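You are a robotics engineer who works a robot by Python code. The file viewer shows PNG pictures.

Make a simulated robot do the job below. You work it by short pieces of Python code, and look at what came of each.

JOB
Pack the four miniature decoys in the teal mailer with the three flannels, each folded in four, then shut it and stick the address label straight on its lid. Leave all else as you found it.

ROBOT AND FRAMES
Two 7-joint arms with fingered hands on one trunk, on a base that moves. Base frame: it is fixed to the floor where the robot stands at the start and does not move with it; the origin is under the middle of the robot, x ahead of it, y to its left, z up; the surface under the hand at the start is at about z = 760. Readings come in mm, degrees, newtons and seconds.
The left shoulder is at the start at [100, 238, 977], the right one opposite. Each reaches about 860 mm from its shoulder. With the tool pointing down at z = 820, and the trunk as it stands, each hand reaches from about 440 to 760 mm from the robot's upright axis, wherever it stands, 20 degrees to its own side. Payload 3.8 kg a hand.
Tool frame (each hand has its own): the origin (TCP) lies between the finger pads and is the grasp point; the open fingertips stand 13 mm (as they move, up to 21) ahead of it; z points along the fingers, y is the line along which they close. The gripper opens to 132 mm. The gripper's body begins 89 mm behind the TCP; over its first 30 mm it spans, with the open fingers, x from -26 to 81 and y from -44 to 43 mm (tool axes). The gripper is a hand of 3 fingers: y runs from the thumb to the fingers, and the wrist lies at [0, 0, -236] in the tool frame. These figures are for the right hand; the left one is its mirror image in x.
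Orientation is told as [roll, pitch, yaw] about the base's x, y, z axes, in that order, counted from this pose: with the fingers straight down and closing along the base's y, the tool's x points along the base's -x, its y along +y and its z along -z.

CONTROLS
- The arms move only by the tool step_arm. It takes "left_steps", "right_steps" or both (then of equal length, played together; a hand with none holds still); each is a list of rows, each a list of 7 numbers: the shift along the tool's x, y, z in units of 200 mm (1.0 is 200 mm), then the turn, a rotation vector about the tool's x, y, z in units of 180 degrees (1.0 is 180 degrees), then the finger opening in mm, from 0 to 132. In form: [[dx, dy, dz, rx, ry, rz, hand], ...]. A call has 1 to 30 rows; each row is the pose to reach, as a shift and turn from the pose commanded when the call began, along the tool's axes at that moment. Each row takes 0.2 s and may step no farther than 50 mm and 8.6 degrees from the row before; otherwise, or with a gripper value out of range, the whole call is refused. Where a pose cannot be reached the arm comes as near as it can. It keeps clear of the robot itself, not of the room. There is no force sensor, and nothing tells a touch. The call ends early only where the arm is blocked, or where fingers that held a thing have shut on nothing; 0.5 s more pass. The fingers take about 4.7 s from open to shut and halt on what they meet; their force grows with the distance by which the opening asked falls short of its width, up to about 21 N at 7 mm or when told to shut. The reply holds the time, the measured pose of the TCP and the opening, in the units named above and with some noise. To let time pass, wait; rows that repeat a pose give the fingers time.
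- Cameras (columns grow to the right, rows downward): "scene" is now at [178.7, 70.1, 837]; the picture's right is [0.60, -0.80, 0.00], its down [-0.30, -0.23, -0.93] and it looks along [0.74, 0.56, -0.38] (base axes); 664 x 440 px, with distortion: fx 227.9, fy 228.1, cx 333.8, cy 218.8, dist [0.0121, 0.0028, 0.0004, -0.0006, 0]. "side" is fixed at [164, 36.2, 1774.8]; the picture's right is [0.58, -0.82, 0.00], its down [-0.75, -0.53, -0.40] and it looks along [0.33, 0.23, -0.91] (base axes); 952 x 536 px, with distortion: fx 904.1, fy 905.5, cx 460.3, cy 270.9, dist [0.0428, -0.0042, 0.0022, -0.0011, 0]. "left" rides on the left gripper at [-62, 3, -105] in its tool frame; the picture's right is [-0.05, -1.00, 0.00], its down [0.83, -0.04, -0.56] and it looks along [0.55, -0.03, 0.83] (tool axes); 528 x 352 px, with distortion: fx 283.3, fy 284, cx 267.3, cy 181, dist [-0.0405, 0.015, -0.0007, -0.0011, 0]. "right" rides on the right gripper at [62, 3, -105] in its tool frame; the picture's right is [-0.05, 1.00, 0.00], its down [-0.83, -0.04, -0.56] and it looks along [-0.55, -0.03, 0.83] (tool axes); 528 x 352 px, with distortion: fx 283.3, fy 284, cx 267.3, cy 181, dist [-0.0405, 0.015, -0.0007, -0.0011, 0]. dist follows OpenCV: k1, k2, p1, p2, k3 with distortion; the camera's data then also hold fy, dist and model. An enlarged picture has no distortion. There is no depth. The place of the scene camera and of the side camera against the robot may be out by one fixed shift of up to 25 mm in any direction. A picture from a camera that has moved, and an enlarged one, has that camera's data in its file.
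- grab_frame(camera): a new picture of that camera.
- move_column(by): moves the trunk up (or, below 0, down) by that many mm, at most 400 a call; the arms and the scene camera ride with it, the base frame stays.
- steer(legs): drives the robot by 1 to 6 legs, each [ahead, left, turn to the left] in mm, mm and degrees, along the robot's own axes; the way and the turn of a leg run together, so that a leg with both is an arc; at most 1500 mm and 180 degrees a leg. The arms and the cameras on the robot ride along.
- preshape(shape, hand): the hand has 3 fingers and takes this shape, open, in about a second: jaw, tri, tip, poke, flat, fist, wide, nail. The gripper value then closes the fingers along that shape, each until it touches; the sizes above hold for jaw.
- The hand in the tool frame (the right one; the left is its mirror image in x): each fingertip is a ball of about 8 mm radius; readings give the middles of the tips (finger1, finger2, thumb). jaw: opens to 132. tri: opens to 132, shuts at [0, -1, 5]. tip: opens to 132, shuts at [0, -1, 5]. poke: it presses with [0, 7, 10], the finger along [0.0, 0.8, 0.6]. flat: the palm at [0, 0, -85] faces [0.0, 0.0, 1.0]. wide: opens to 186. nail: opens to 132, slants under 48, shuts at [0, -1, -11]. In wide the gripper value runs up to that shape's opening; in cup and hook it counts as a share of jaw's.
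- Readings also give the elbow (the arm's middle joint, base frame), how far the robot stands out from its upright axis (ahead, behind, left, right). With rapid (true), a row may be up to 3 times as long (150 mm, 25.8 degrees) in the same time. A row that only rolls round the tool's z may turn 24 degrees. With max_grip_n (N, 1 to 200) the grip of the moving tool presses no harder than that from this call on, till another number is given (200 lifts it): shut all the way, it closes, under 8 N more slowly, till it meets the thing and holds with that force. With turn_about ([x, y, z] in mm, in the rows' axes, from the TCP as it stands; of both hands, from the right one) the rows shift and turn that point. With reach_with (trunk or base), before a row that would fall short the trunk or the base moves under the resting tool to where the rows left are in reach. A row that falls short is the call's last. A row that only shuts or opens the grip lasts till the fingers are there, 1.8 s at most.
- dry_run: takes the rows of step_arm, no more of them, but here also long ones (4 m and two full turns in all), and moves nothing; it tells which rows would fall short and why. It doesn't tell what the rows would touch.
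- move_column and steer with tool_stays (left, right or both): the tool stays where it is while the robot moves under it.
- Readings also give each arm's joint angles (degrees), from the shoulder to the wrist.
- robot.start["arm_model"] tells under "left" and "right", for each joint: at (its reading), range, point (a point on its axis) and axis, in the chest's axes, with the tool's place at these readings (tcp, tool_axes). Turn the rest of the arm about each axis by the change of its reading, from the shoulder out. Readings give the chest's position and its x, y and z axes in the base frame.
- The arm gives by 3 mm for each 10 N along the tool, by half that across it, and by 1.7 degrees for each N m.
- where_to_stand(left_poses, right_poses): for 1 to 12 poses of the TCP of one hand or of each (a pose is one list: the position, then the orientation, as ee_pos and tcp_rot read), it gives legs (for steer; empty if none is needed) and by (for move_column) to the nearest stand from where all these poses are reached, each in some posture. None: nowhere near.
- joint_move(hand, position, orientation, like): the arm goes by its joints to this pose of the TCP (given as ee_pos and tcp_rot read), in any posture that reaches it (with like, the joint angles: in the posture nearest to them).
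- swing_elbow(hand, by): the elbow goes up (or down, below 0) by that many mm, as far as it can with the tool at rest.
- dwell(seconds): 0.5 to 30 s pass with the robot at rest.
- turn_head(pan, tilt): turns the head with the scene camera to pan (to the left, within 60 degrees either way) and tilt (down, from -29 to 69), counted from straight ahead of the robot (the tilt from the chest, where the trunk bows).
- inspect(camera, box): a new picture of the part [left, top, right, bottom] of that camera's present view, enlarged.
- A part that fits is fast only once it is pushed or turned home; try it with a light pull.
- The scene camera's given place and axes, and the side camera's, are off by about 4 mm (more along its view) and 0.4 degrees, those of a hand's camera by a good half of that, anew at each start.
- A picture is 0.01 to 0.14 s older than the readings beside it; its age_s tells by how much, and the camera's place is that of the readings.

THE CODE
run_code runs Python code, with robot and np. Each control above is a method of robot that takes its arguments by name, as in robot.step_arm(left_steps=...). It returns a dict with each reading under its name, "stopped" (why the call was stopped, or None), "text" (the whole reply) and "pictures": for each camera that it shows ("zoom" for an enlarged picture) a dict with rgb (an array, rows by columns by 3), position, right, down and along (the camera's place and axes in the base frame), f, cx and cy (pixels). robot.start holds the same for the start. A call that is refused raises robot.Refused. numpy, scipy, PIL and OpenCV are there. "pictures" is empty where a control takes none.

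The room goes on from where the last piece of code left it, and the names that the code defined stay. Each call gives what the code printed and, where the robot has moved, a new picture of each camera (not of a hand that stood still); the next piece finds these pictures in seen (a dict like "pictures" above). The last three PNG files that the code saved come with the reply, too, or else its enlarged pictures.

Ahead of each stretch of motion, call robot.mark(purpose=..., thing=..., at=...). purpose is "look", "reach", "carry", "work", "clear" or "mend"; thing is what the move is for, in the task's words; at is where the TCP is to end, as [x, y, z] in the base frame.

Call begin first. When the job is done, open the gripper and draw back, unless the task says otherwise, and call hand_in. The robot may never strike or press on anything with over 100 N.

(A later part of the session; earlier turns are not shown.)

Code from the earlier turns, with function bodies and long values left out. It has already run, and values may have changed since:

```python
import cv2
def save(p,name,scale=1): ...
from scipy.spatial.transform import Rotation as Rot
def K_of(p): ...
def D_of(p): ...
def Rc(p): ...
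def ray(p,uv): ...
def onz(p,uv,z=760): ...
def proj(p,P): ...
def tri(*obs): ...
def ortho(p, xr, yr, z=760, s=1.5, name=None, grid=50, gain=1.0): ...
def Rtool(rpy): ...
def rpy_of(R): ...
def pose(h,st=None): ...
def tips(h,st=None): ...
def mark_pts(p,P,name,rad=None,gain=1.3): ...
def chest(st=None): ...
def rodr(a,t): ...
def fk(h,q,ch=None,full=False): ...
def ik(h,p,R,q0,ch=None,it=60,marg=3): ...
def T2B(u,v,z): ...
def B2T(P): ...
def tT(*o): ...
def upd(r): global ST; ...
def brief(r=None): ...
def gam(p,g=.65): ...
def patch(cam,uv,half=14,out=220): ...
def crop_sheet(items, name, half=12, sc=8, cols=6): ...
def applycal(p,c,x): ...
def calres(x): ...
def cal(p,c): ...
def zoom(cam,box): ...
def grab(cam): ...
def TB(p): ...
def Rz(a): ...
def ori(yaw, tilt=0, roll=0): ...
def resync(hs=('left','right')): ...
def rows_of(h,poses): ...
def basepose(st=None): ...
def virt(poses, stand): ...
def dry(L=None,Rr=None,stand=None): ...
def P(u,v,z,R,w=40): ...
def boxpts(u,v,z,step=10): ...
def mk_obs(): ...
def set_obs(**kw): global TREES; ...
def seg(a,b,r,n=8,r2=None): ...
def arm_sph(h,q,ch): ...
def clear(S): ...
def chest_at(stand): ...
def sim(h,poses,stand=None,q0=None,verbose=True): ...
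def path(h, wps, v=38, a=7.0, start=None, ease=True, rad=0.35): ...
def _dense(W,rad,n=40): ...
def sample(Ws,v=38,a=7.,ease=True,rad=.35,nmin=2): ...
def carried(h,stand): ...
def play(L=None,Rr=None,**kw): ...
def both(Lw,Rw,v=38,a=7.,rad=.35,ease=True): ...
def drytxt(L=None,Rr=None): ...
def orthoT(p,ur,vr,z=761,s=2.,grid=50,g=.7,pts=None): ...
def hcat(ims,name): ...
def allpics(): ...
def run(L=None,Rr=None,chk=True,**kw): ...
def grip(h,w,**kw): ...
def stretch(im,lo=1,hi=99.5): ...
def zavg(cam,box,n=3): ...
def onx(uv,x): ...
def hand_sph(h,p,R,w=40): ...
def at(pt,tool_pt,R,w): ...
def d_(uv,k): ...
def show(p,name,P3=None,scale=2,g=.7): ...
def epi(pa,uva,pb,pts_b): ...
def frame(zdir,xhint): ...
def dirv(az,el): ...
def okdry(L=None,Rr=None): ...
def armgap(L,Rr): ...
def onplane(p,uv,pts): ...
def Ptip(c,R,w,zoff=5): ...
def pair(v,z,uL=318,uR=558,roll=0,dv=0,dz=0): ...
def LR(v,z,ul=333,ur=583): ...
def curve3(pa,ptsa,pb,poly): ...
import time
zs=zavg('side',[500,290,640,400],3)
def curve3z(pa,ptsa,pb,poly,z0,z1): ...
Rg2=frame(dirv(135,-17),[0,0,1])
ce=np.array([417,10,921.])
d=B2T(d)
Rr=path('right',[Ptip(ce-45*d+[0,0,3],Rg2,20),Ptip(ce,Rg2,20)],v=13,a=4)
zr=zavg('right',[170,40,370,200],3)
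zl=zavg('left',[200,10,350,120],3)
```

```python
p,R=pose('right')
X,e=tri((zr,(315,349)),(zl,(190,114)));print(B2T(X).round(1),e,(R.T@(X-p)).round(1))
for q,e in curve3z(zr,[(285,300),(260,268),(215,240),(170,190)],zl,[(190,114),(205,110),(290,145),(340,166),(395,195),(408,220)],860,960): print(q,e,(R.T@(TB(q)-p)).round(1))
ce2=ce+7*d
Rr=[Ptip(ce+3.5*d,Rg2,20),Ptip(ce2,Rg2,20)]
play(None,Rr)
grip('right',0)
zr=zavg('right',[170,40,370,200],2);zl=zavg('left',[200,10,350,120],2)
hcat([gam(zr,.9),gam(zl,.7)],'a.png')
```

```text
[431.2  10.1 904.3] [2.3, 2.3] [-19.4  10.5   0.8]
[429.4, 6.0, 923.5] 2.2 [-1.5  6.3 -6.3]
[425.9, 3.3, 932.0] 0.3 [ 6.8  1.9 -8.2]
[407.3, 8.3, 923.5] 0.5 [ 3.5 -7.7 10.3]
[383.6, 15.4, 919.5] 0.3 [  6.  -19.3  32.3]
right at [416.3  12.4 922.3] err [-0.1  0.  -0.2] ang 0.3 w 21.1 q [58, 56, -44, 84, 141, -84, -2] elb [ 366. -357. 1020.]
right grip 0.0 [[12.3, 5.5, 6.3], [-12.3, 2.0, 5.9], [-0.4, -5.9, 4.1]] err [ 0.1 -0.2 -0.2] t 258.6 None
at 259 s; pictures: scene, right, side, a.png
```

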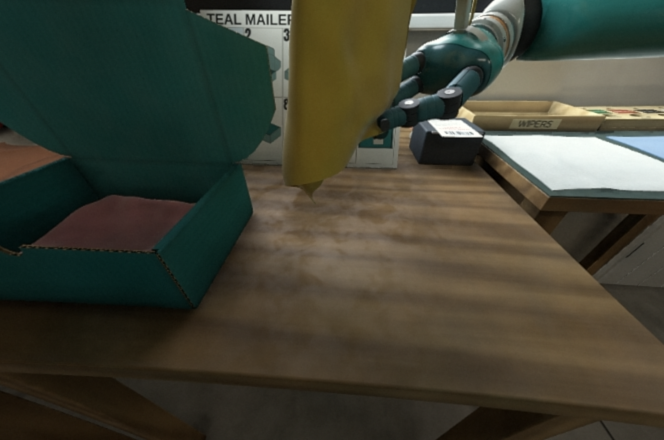

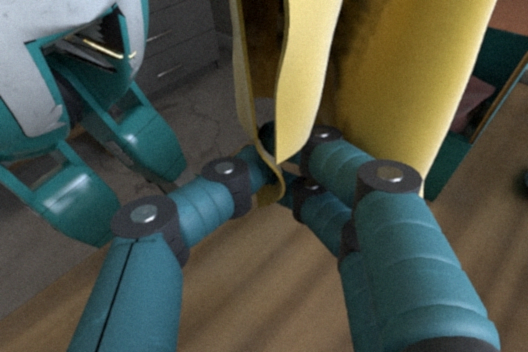

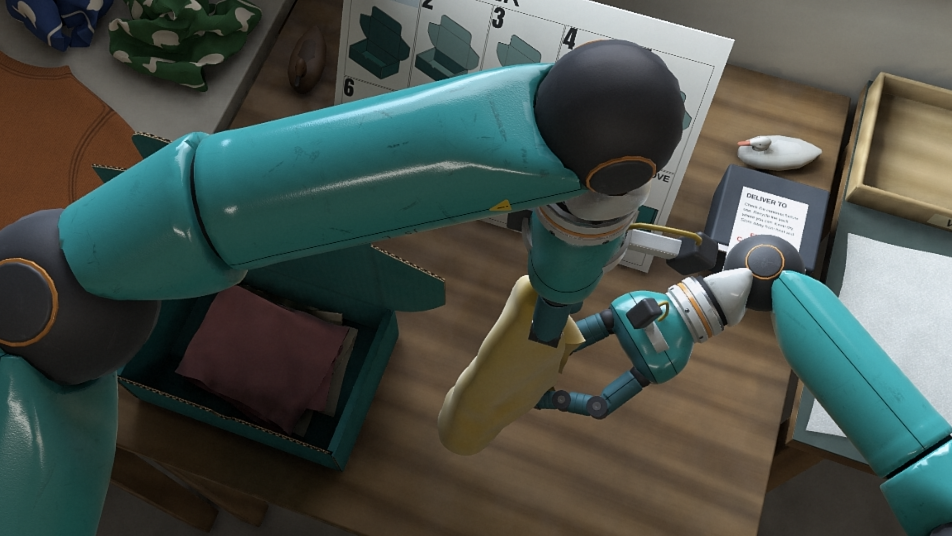

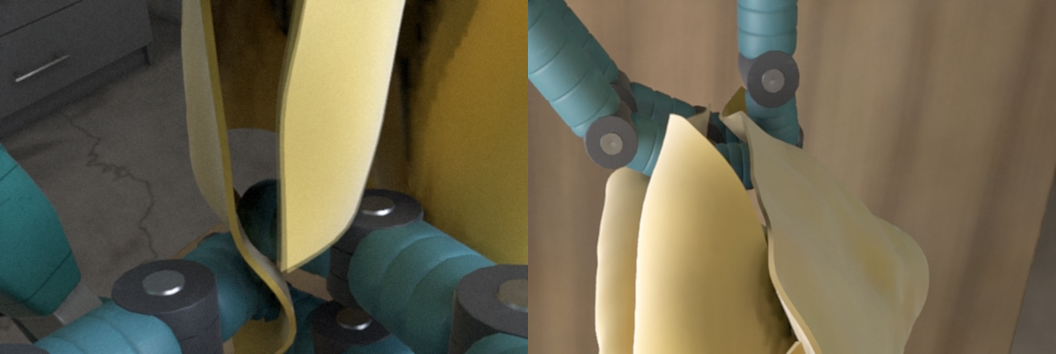

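```python
robot.mark(purpose='work',thing='yellow flannel (spread by its long edge)',at=TB([490,-186,1030]).round().tolist())
F=lambda az,el: frame(dirv(az,el),[0,0,1])
Lw=[P(415,25,1165,ori(-70),0),P(435,35,1150,ori(-40),0),P(465,45,1092,ori(-15),0),P(490,50,1033,ori(0),0)]
Rw=[P(455,-45,944,F(125,-30),0),P(478,-124,986,F(108,-48),0),P(487,-172,1012,F(96,-62),0),P(490,-186,1030,F(90,-73),0)]
L,Rr=both(Lw,Rw,v=26,a=6.5)
print(len(L));armgap(L,Rr)
r=run(L,Rr)
```

```text
15
arm gap (135, 1) pinch distance [239, 236, 234, 231, 228, 228, 228, 228, 227, 227, 228, 230, 231, 234, 236]
left ikerr 0.3 head 283 qend [127.  21. -87.  63. -66.  88. -40.] {}
right ikerr 0.2 head 311 qend [ 71.  98. -39. 111. 114. -83.  53.] {}
left at [ 490.6   49.6 1032.9] err [ 0.6 -0.4 -0.1] ang 0.2 w 2.2 q [127, 20, -87, 62, -67, 88, -40] elb [ 279.  262. 1268.]
right at [ 490.4 -186.  1030. ] err [0.4 0.  0. ] ang 0.2 w 0.0 q [70, 97, -39, 111, 114, -84, 53] elb [ 290. -471. 1212.]
at 263 s; pictures: scene, right, left, side
```

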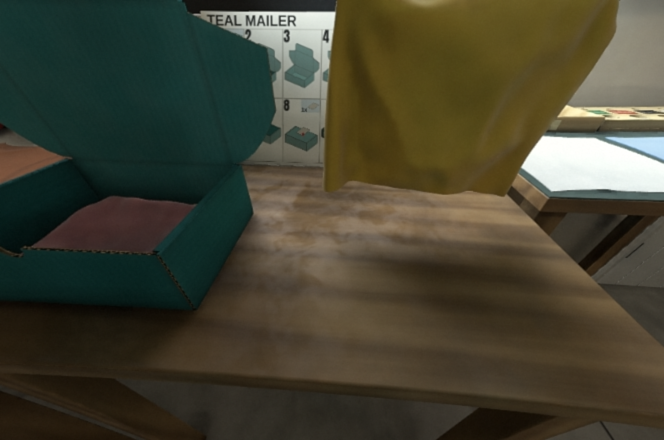

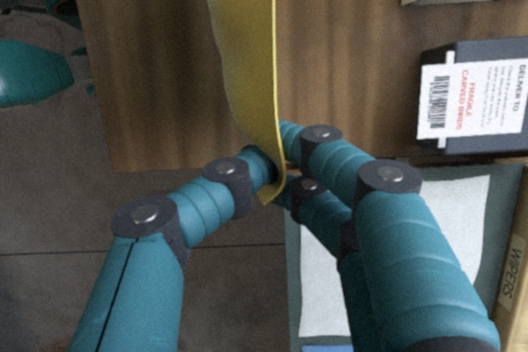

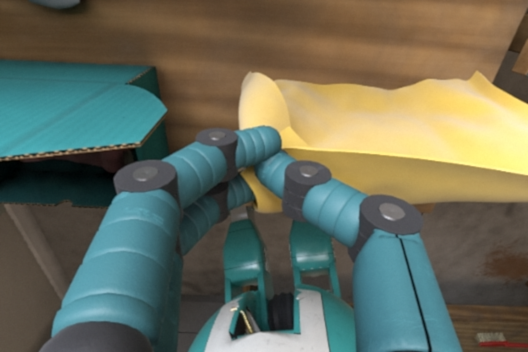

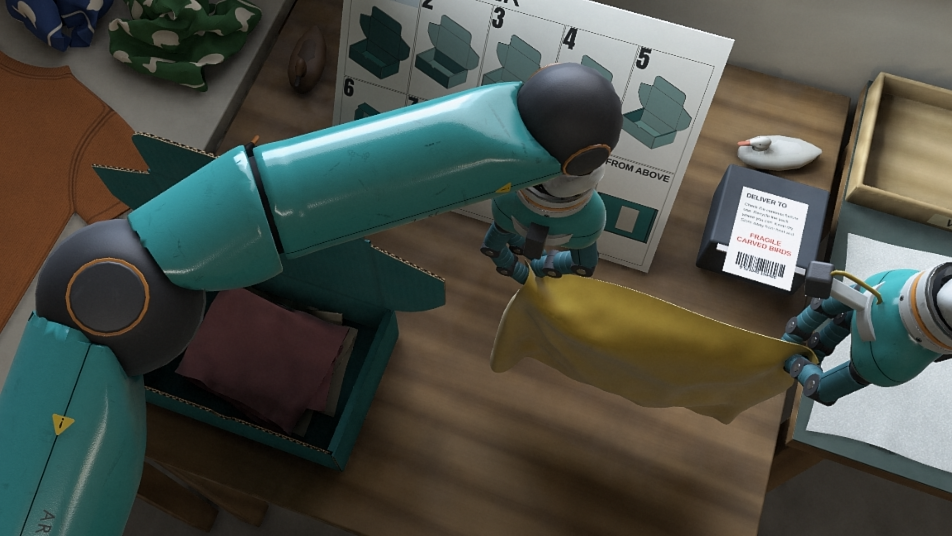

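```python
zl=zavg('left',[190,40,400,220],3);zc=zavg('scene',[300,0,640,220],3);zs=zavg('side',[470,250,830,450],3)
hcat([cv2.resize(np.array(gam(zl,1.2)),None,fx=2,fy=2,interpolation=cv2.INTER_CUBIC)],'a.png');hcat([cv2.resize(np.array(gam(zc,.5)),None,fx=2,fy=2,interpolation=cv2.INTER_CUBIC)],'b.png');hcat([cv2.resize(np.array(gam(zs,.6)),None,fx=1.5,fy=1.5,interpolation=cv2.INTER_CUBIC)],'c.png')
pl=grab('left');pc=grab('scene');ps=grab('side')
```

```text
at 265 s; pictures: a.png, b.png, c.png
```

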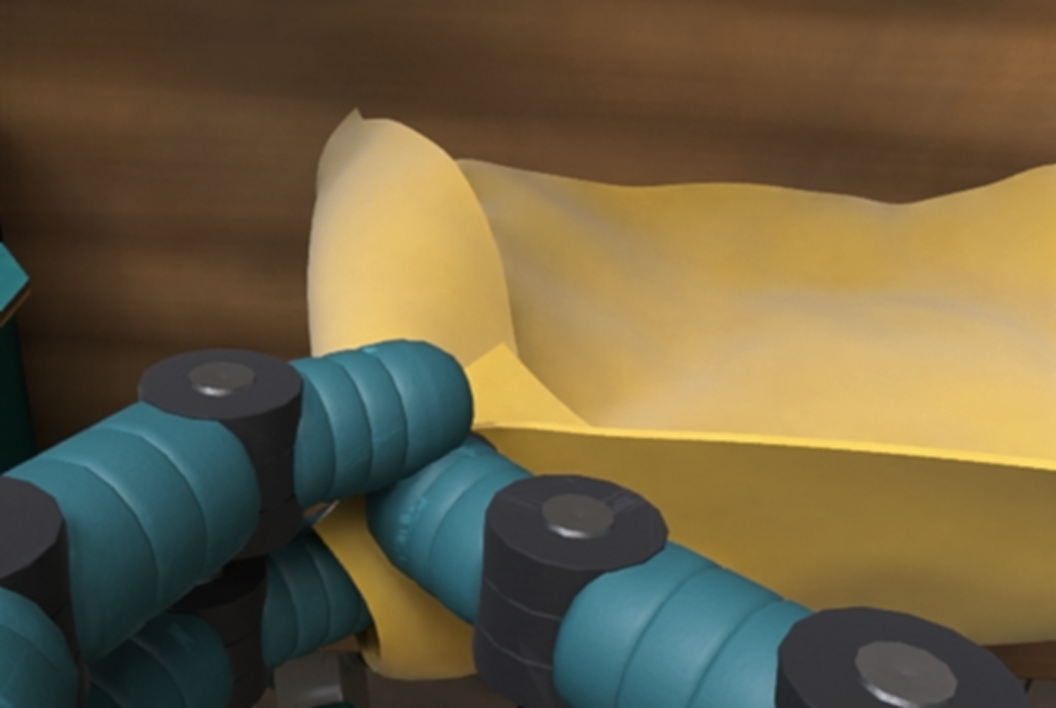

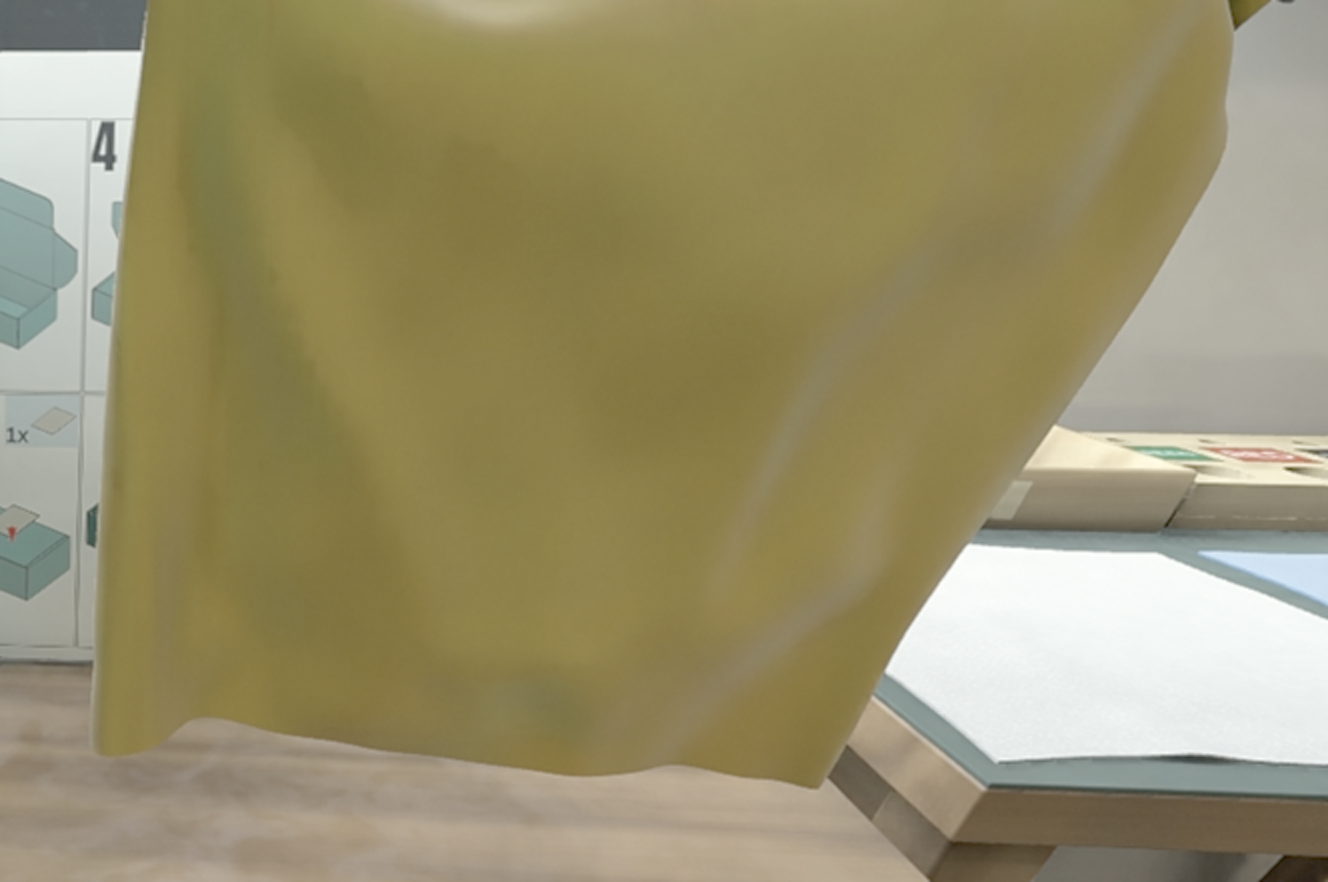

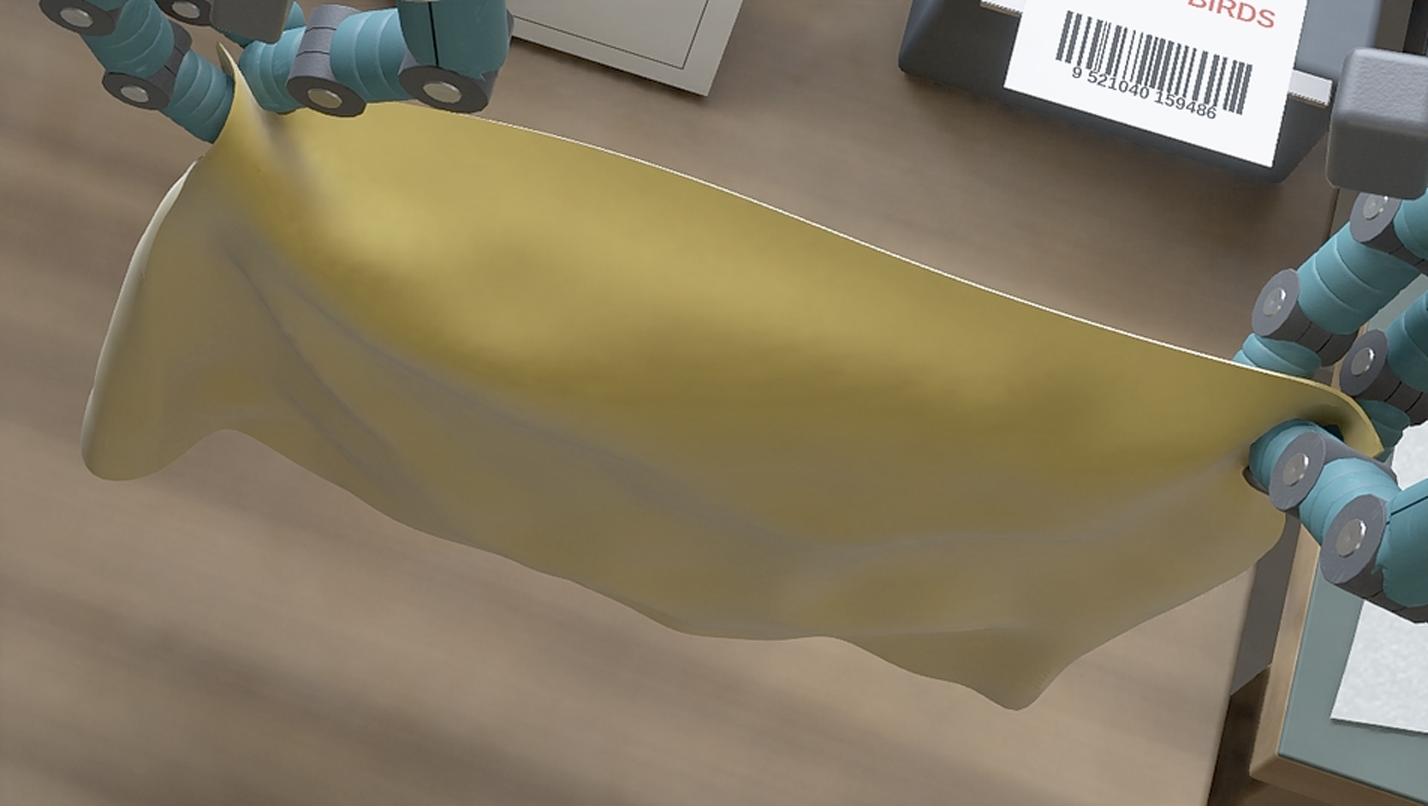

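```python
bot_c=np.array([(95,745),(110,756),(150,748),(205,718),(300,738),(420,757),(580,776),(680,765),(760,779),(818,788),(835,765)])/2
print(curve3z(zs,np.array([(90,465),(130,480),(230,430),(400,520),(570,578),(690,633),(830,636),(940,680),(1015,708)])/1.5,zc,bot_c,740,880))
print('margin corner',[B2T(onz(zl,(178,55),z)).round(0).tolist() for z in (790,810,830)])
print('margin edge',[[B2T(onz(zl,uv,z)).round(0).tolist() for z in (850,900,950,990)] for uv in [(230,80),(250,130),(257,170)]])
print('right peak',[B2T(onz(pl,(478,73),z)).round(0).tolist() for z in (790,810,830)])
show(pl,'a.png',scale=2,g=1.1)
```

```text
[([459.1, 75.0, 820.0], 0.1), ([458.3, 63.1, 822.0], 0.2), ([481.2, 42.0, 822.5], 0.2), ([474.4, -9.7, 818.0], 0.5), ([476.9, -58.4, 811.5], 0.5), ([473.7, -93.5, 810.5], 0.3), ([486.8, -129.7, 808.5], 0.2), ([486.4, -161.4, 805.0], 0.1), ([486.9, -183.0, 802.0], 0.1)]
margin corner [[482.0, 68.0, 790.0], [486.0, 67.0, 810.0], [490.0, 66.0, 830.0]]
margin edge [[[484.0, 39.0, 850.0], [496.0, 41.0, 900.0], [508.0, 43.0, 950.0], [518.0, 45.0, 990.0]], [[458.0, 26.0, 850.0], [475.0, 30.0, 900.0], [492.0, 35.0, 950.0], [505.0, 39.0, 990.0]], [[436.0, 20.0, 850.0], [456.0, 25.0, 900.0], [477.0, 31.0, 950.0], [493.0, 36.0, 990.0]]]
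right peak [[492.0, -205.0, 790.0], [496.0, -190.0, 810.0], [500.0, -176.0, 830.0]]
at 265 s; pictures: a.png
```

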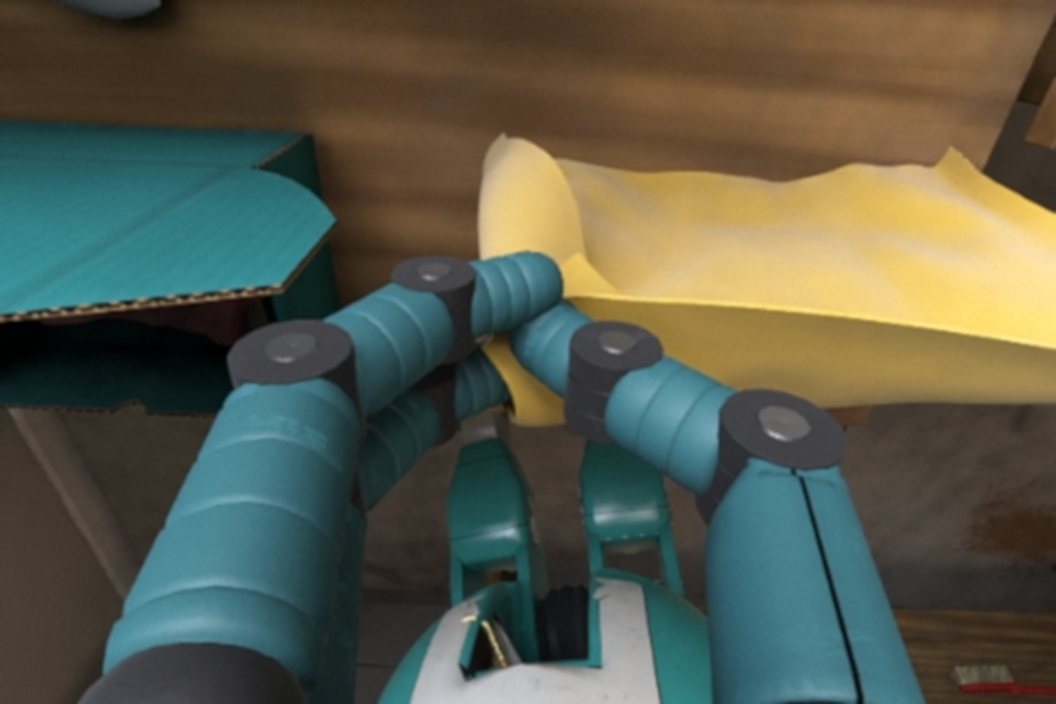

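```python
robot.mark(purpose='work',thing='yellow flannel (first fold)',at=TB([520,72,988]).round().tolist())
Lw=[P(520,72,988,ori(45),0)]
Rw=[P(520,-165,1002,F(90,-73),0)]
L,Rr=both(Lw,Rw,v=14,a=6.5)
print(len(L));armgap(L,Rr)
r=run(L,Rr)
time.sleep(1)
pl=grab('left');show(pl,'a.png',scale=2,g=1.1)
zs=zavg('side',[440,230,800,430],2);hcat([cv2.resize(np.array(gam(zs,.6)),None,fx=1.5,fy=1.5,interpolation=cv2.INTER_CUBIC)],'c.png')
```

```text
9
arm gap (141, 0) pinch distance [236, 236, 236, 237, 237, 237, 237, 237, 237]
left ikerr 0.1 head 268 qend [124.  18. -93.  56. -65.  83.  -2.] {'hlid': (44, 8)}
right ikerr 0.1 head 400 qend [ 71.  89. -42. 106. 108. -84.  53.] {}
left at [519.5  70.7 988.1] err [-0.5 -1.3  0.1] ang 0.4 w 1.9 q [125, 18, -94, 56, -64, 83, -2] elb [ 286.  256. 1249.]
right at [ 520.  -164.4 1002. ] err [-0.   0.6  0. ] ang 0.3 w 0.0 q [71, 89, -41, 106, 108, -84, 54] elb [ 322. -452. 1183.]
at 269 s; pictures: scene, right, left, side, a.png, c.png
```

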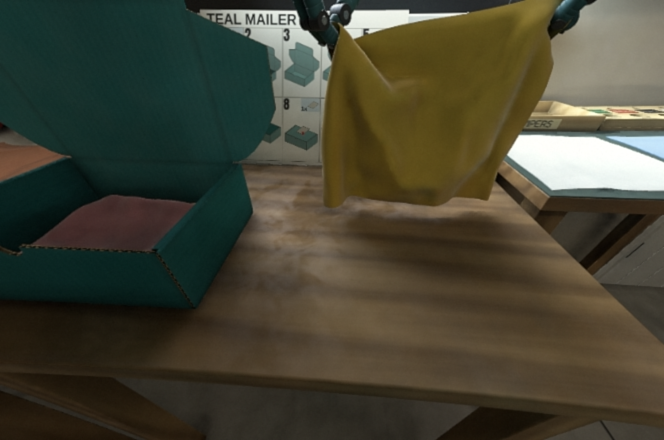

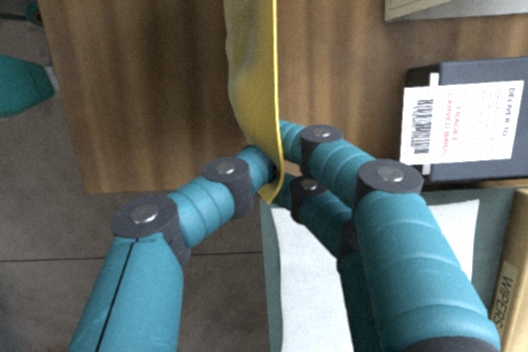

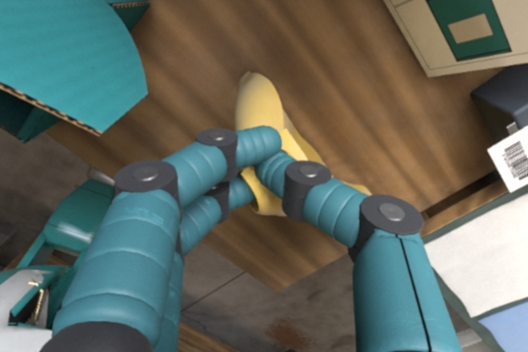

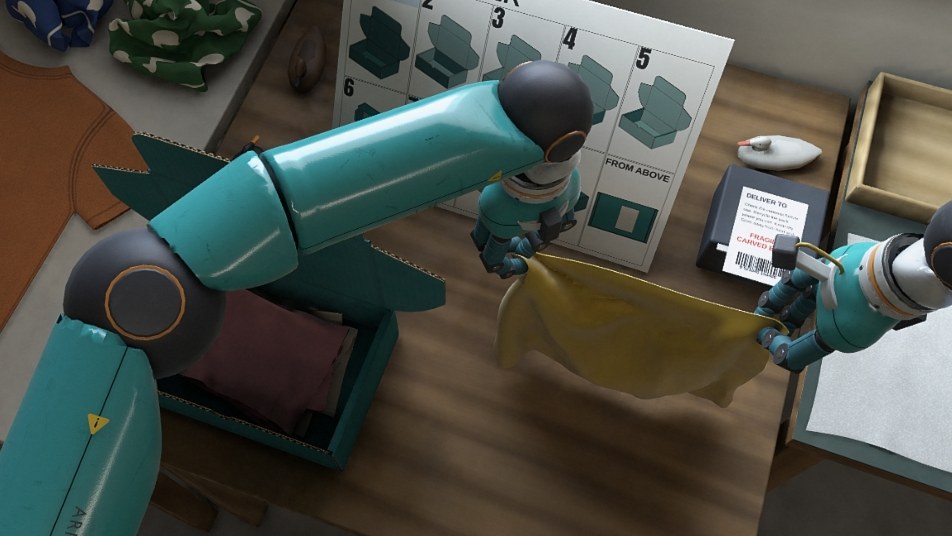

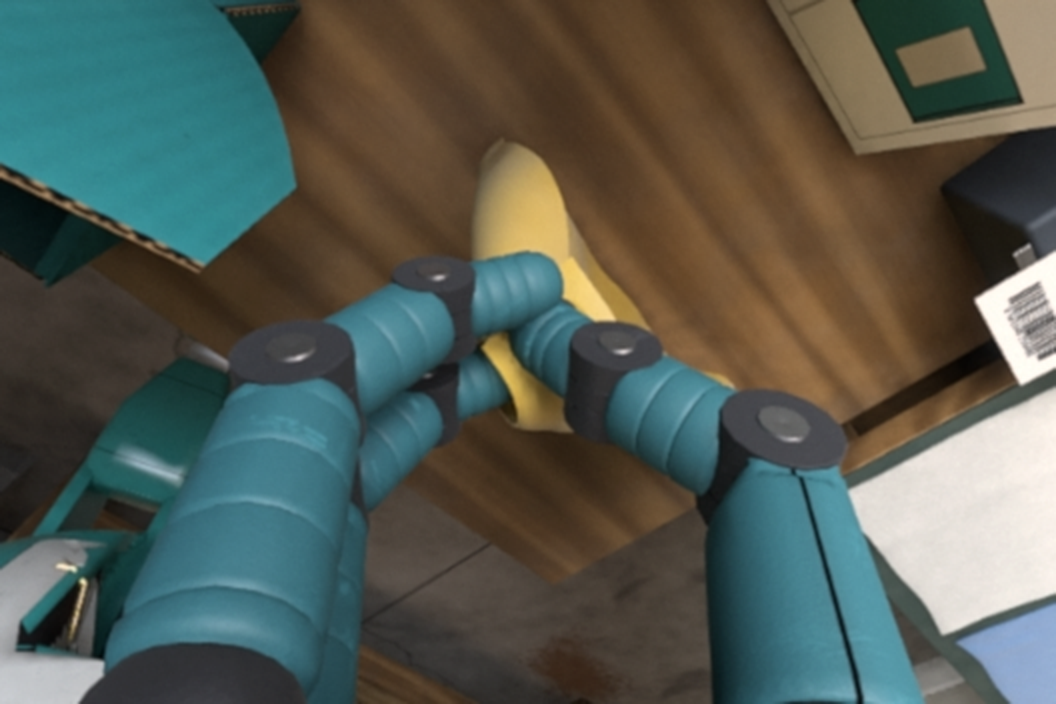

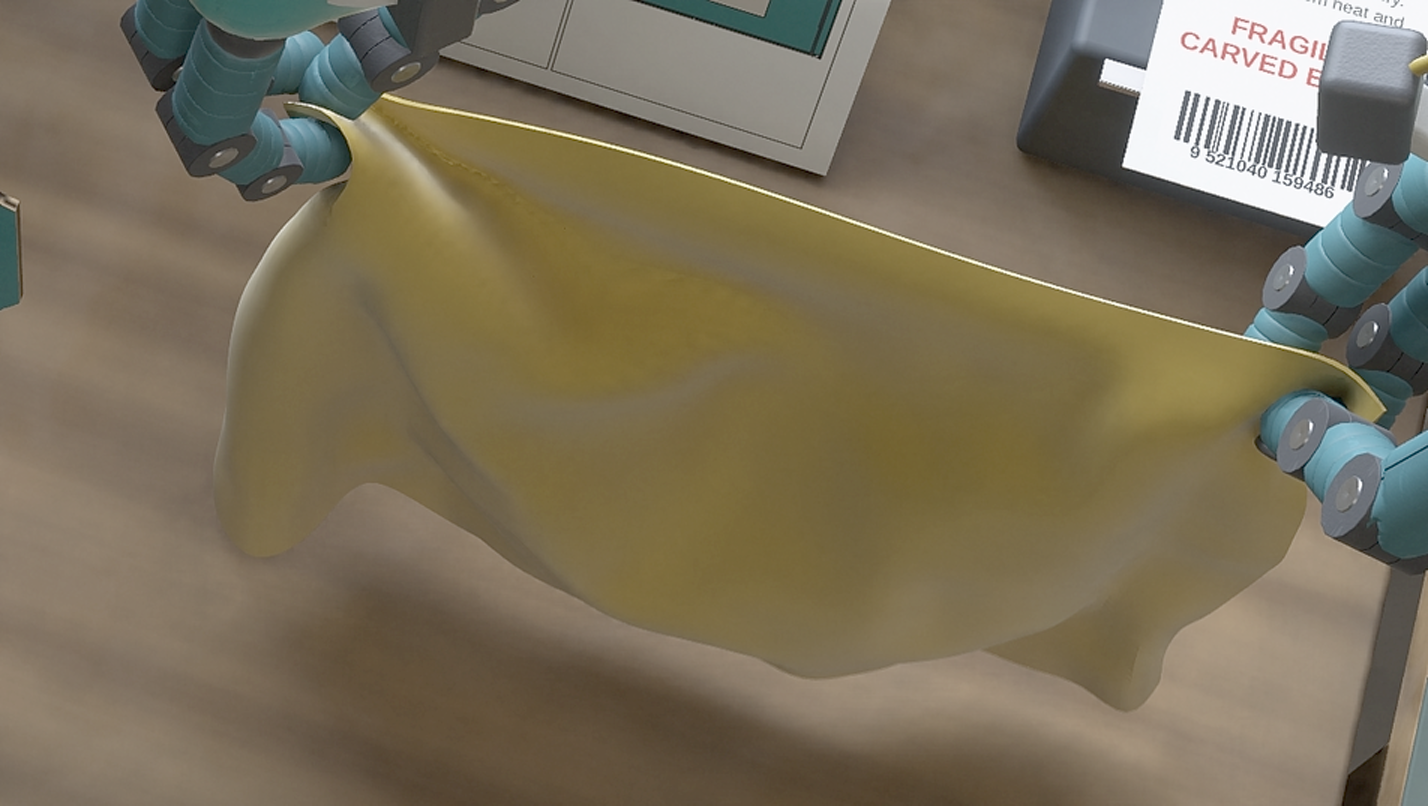

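```python
robot.mark(purpose='work',thing='yellow flannel (first fold)',at=TB([362,25,860]).round().tolist())
def LR2(u,v,z,yaw,sep=234,dz=14,Rr_=None): return P(u,v,z,ori(yaw),0),P(u,v-sep,z+dz,Rr_ if Rr_ is not None else F(90,-75),0)
wp=[LR2(510,66,962,45),LR2(480,32,935,38),LR2(425,22,898,20),LR2(362,25,860,5)]
L,Rr=both([a for a,b in wp],[b for a,b in wp],v=16,a=6)
print(len(L));armgap(L,Rr)
r=run(L,Rr)
ps=grab('side');pl=grab('left');pr=grab('right')
orthoT(ps,(250,620),(-260,200),z=763,s=2).save('a.png');show(pl,'b.png',scale=2,g=.9)
```

```text
16
arm gap (135, 15) pinch distance [237, 235, 234, 234, 234, 234, 234, 234, 234, 234, 234, 234, 234, 234, 234, 234]
left ikerr 0.3 head 200 qend [120.  22. -99.  99. -80.  64.  -5.] {'hlid': (30, 2)}
right ikerr 0.1 head 312 qend [ 46. 112. -50. 140.  97. -47.  61.] {'hyellow': (14, 15)}
left at [361.9  24.9 859.7] err [-0.1 -0.1 -0.3] ang 0.2 w 1.9 q [120, 22, -100, 99, -80, 63, -4] elb [ 289.  286. 1224.]
right at [ 362.1 -209.1  874.6] err [ 0.1 -0.1  0.6] ang 0.3 w 0.0 q [44, 113, -48, 140, 98, -47, 60] elb [ 228. -494. 1249.]
at 273 s; pictures: scene, right, left, side, a.png, b.png
```

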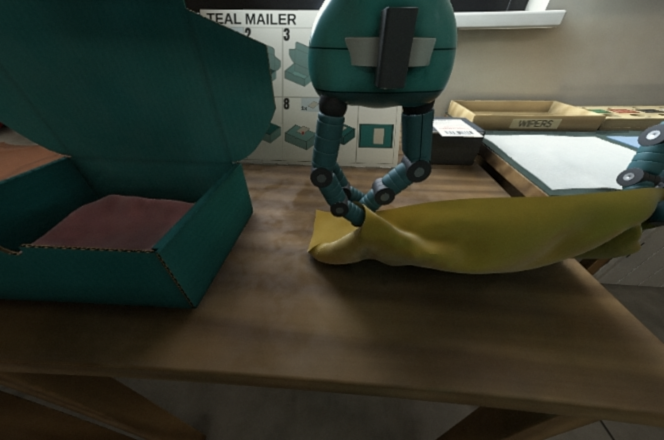

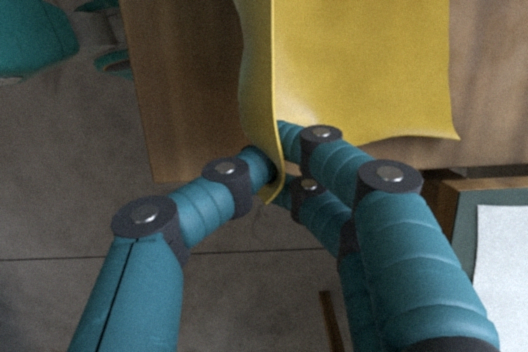

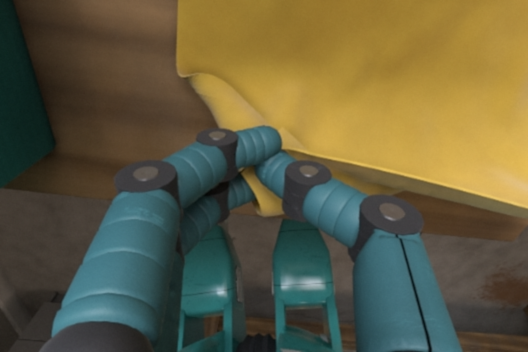

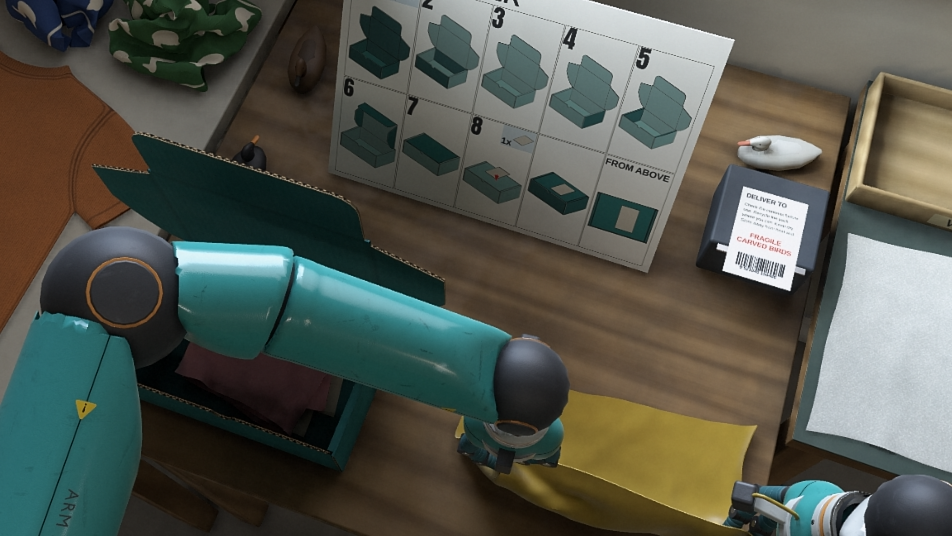

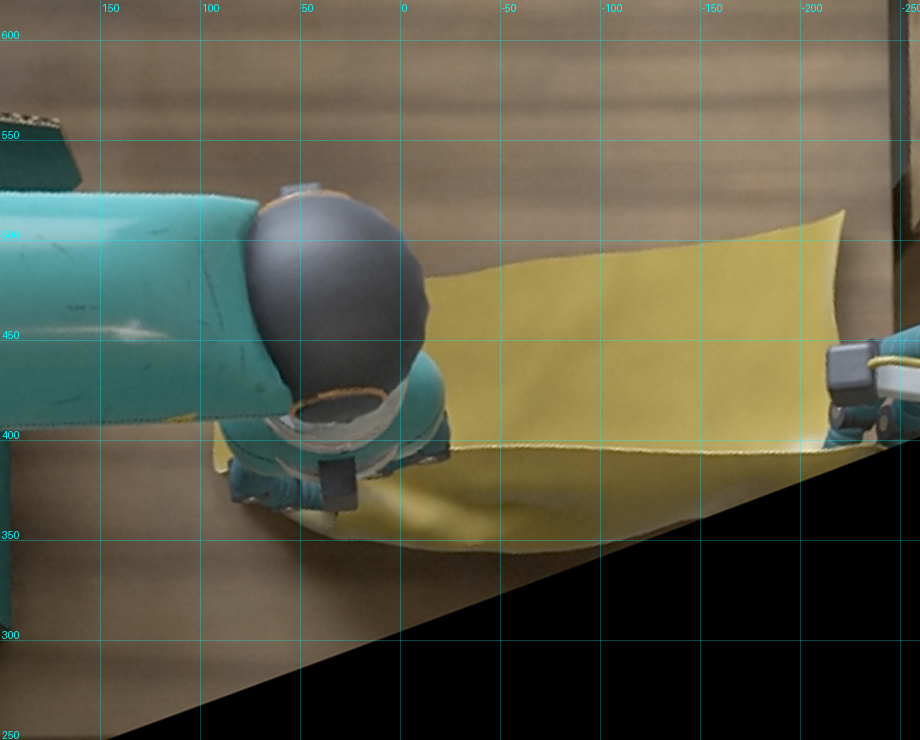

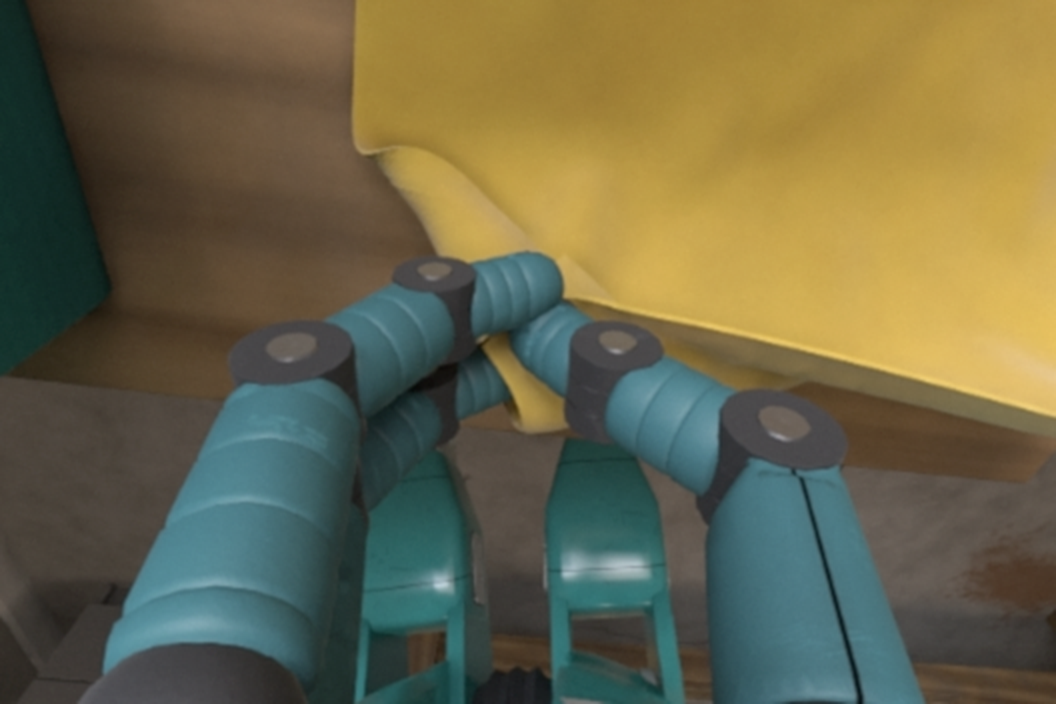

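```python
pc=grab('scene')
print('left corner',B2T(onz(pc,(315,210),762)).round(0),'left edge',B2T(onz(pl,(178,10),762)).round(0),B2T(onz(pl,(177,70),762)).round(0),'right corner',B2T(onz(pr,(460,139),764)).round(0),B2T(onz(ps,(757,426),764)).round(0))
for y in (0,60,120): print(B2T(onz(pr,(449,y),762)).round(0))
def Rz(deg): return Rot.from_rotvec(np.radians(deg)*np.array([0,0,1.])).as_matrix()
def RaxT(ax,deg): return Rot.from_rotvec(np.radians(deg)*TB(ax)).as_matrix()
Lf=lambda yaw,t: RaxT([1,0,0],t)@ori(yaw)
Rf=lambda t,yaw=0: Rz(yaw)@RaxT([0,1,0],t)@F(90,-78)
print(B2T(Lf(8,25)[:,2]).round(2),B2T(Rf(25)[:,2]).round(2))
Lw=[P(392,40,850,Lf(8,6),0),P(432,55,820,Lf(10,16),0),P(452,54,797,Lf(10,24),0),P(458,33,784,Lf(10,24),0)]
Rw=[P(410,-193,858,Rf(8,3),0),P(458,-177,822,Rf(18,6),0),P(482,-178,796,Rf(25,8),0),P(488,-199,783,Rf(25,8),0)]
L,Rr=both(Lw,Rw,v=15,a=6)
print(len(L));armgap(L,Rr);sim('left',L);sim('right',Rr);print(dry(L,Rr)['text'][:300])
```

```text
left corner [485.  97. 762.] left edge [410.  88. 762.] [374.  90. 762.] right corner [ 520. -222.  764.] [ 514. -223.  764.]
[ 497. -121.  762.]
[ 503. -161.  762.]
[ 510. -206.  762.]
[-0.    0.42 -0.91] [-0.41  0.21 -0.89]
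13
arm gap (85, 10) pinch distance [234, 234, 234, 234, 234, 234, 234, 234, 234, 234, 234, 234, 234]
left ikerr 0.3 head 143 qend [ 112.   -8. -110.   46.  -78.   82.  -21.] {}
right ikerr 0.2 head 318 qend [ 61.  69. -54.  81. 103. -91.  33.] {'hyellow': (11, 1)}
every row is in reach
left fingertips at the last pose, as now bent (base frame): [[444.0, 158.0, 784.0], [420.0, 153.0, 782.0], [435.0, 148.0, 782.0]]
right fingertips at the last pose, as now bent (base frame): [[521.0, -53.0, 778.0], [525.0, -77.0, 776.0], [518.0, -67.0, 781.0]]
at 273 s; pictures: scene, side
```

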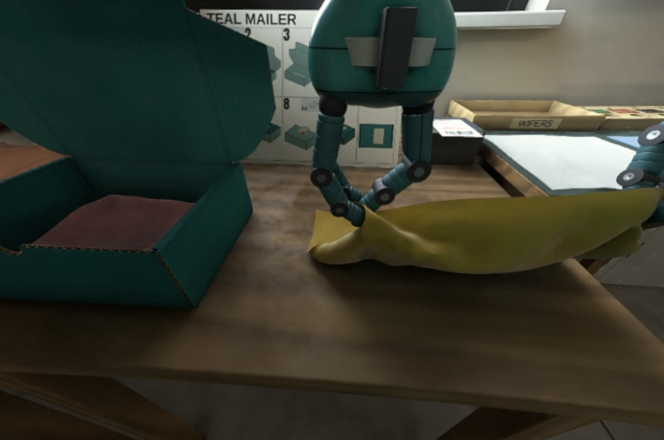

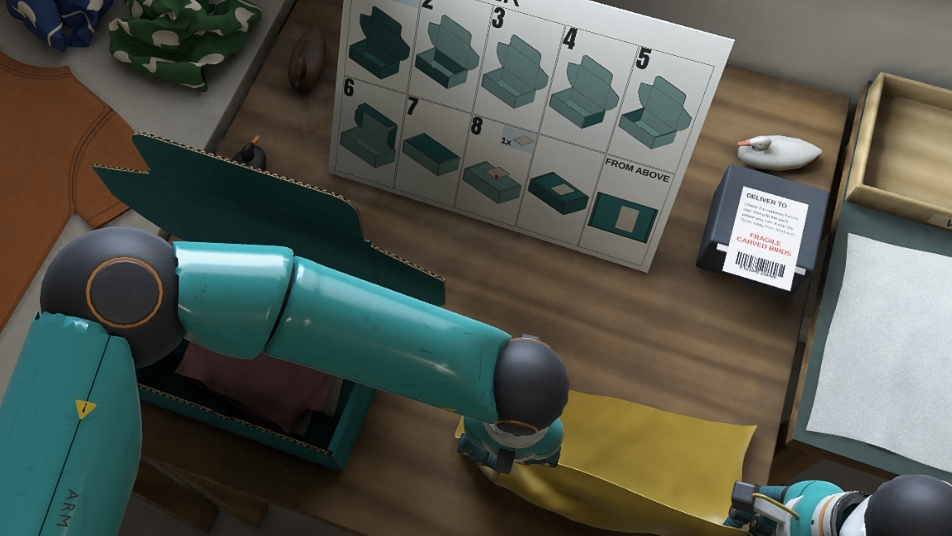

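```python
robot.mark(purpose='work',thing='yellow flannel (first fold)',at=TB([464,33,784]).round().tolist())
Lw=[P(392,40,850,Lf(8,6),0),P(434,55,818,Lf(10,16),0),P(456,54,797,Lf(10,24),0),P(463,33,784,Lf(10,24),0)]
Rw=[P(410,-193,858,Rf(8,3),0),P(458,-177,822,Rf(18,6),0),P(483,-179,796,Rf(25,8),0),P(489,-200,783,Rf(25,8),0)]
L,Rr=both(Lw,Rw,v=15,a=6)
r=run(L,Rr)
ps=grab('side');pl=grab('left');pr=grab('right');pc=grab('scene')
orthoT(ps,(250,620),(-260,200),z=763,s=2).save('a.png');show(pl,'b.png',scale=2,g=.9);show(pr,'c.png',scale=2,g=.9)
```

```text
left ikerr 0.3 head 139 qend [ 112.   -9. -110.   43.  -78.   83.  -23.] {}
right ikerr 0.2 head 318 qend [ 61.  69. -54.  81. 103. -91.  33.] {'hyellow': (11, 1)}
left at [462.9  32.4 784.3] err [-0.1 -0.6  0.3] ang 0.3 w 1.9 q [112, -9, -109, 44, -79, 83, -22] elb [ 280.  139. 1122.]
right at [ 489.5 -199.9  783.4] err [0.5 0.1 0.4] ang 0.3 w 0.0 q [62, 70, -56, 82, 104, -89, 33] elb [ 359. -404. 1074.]
at 276 s; pictures: scene, right, left, side, a.png, b.png, c.png
```

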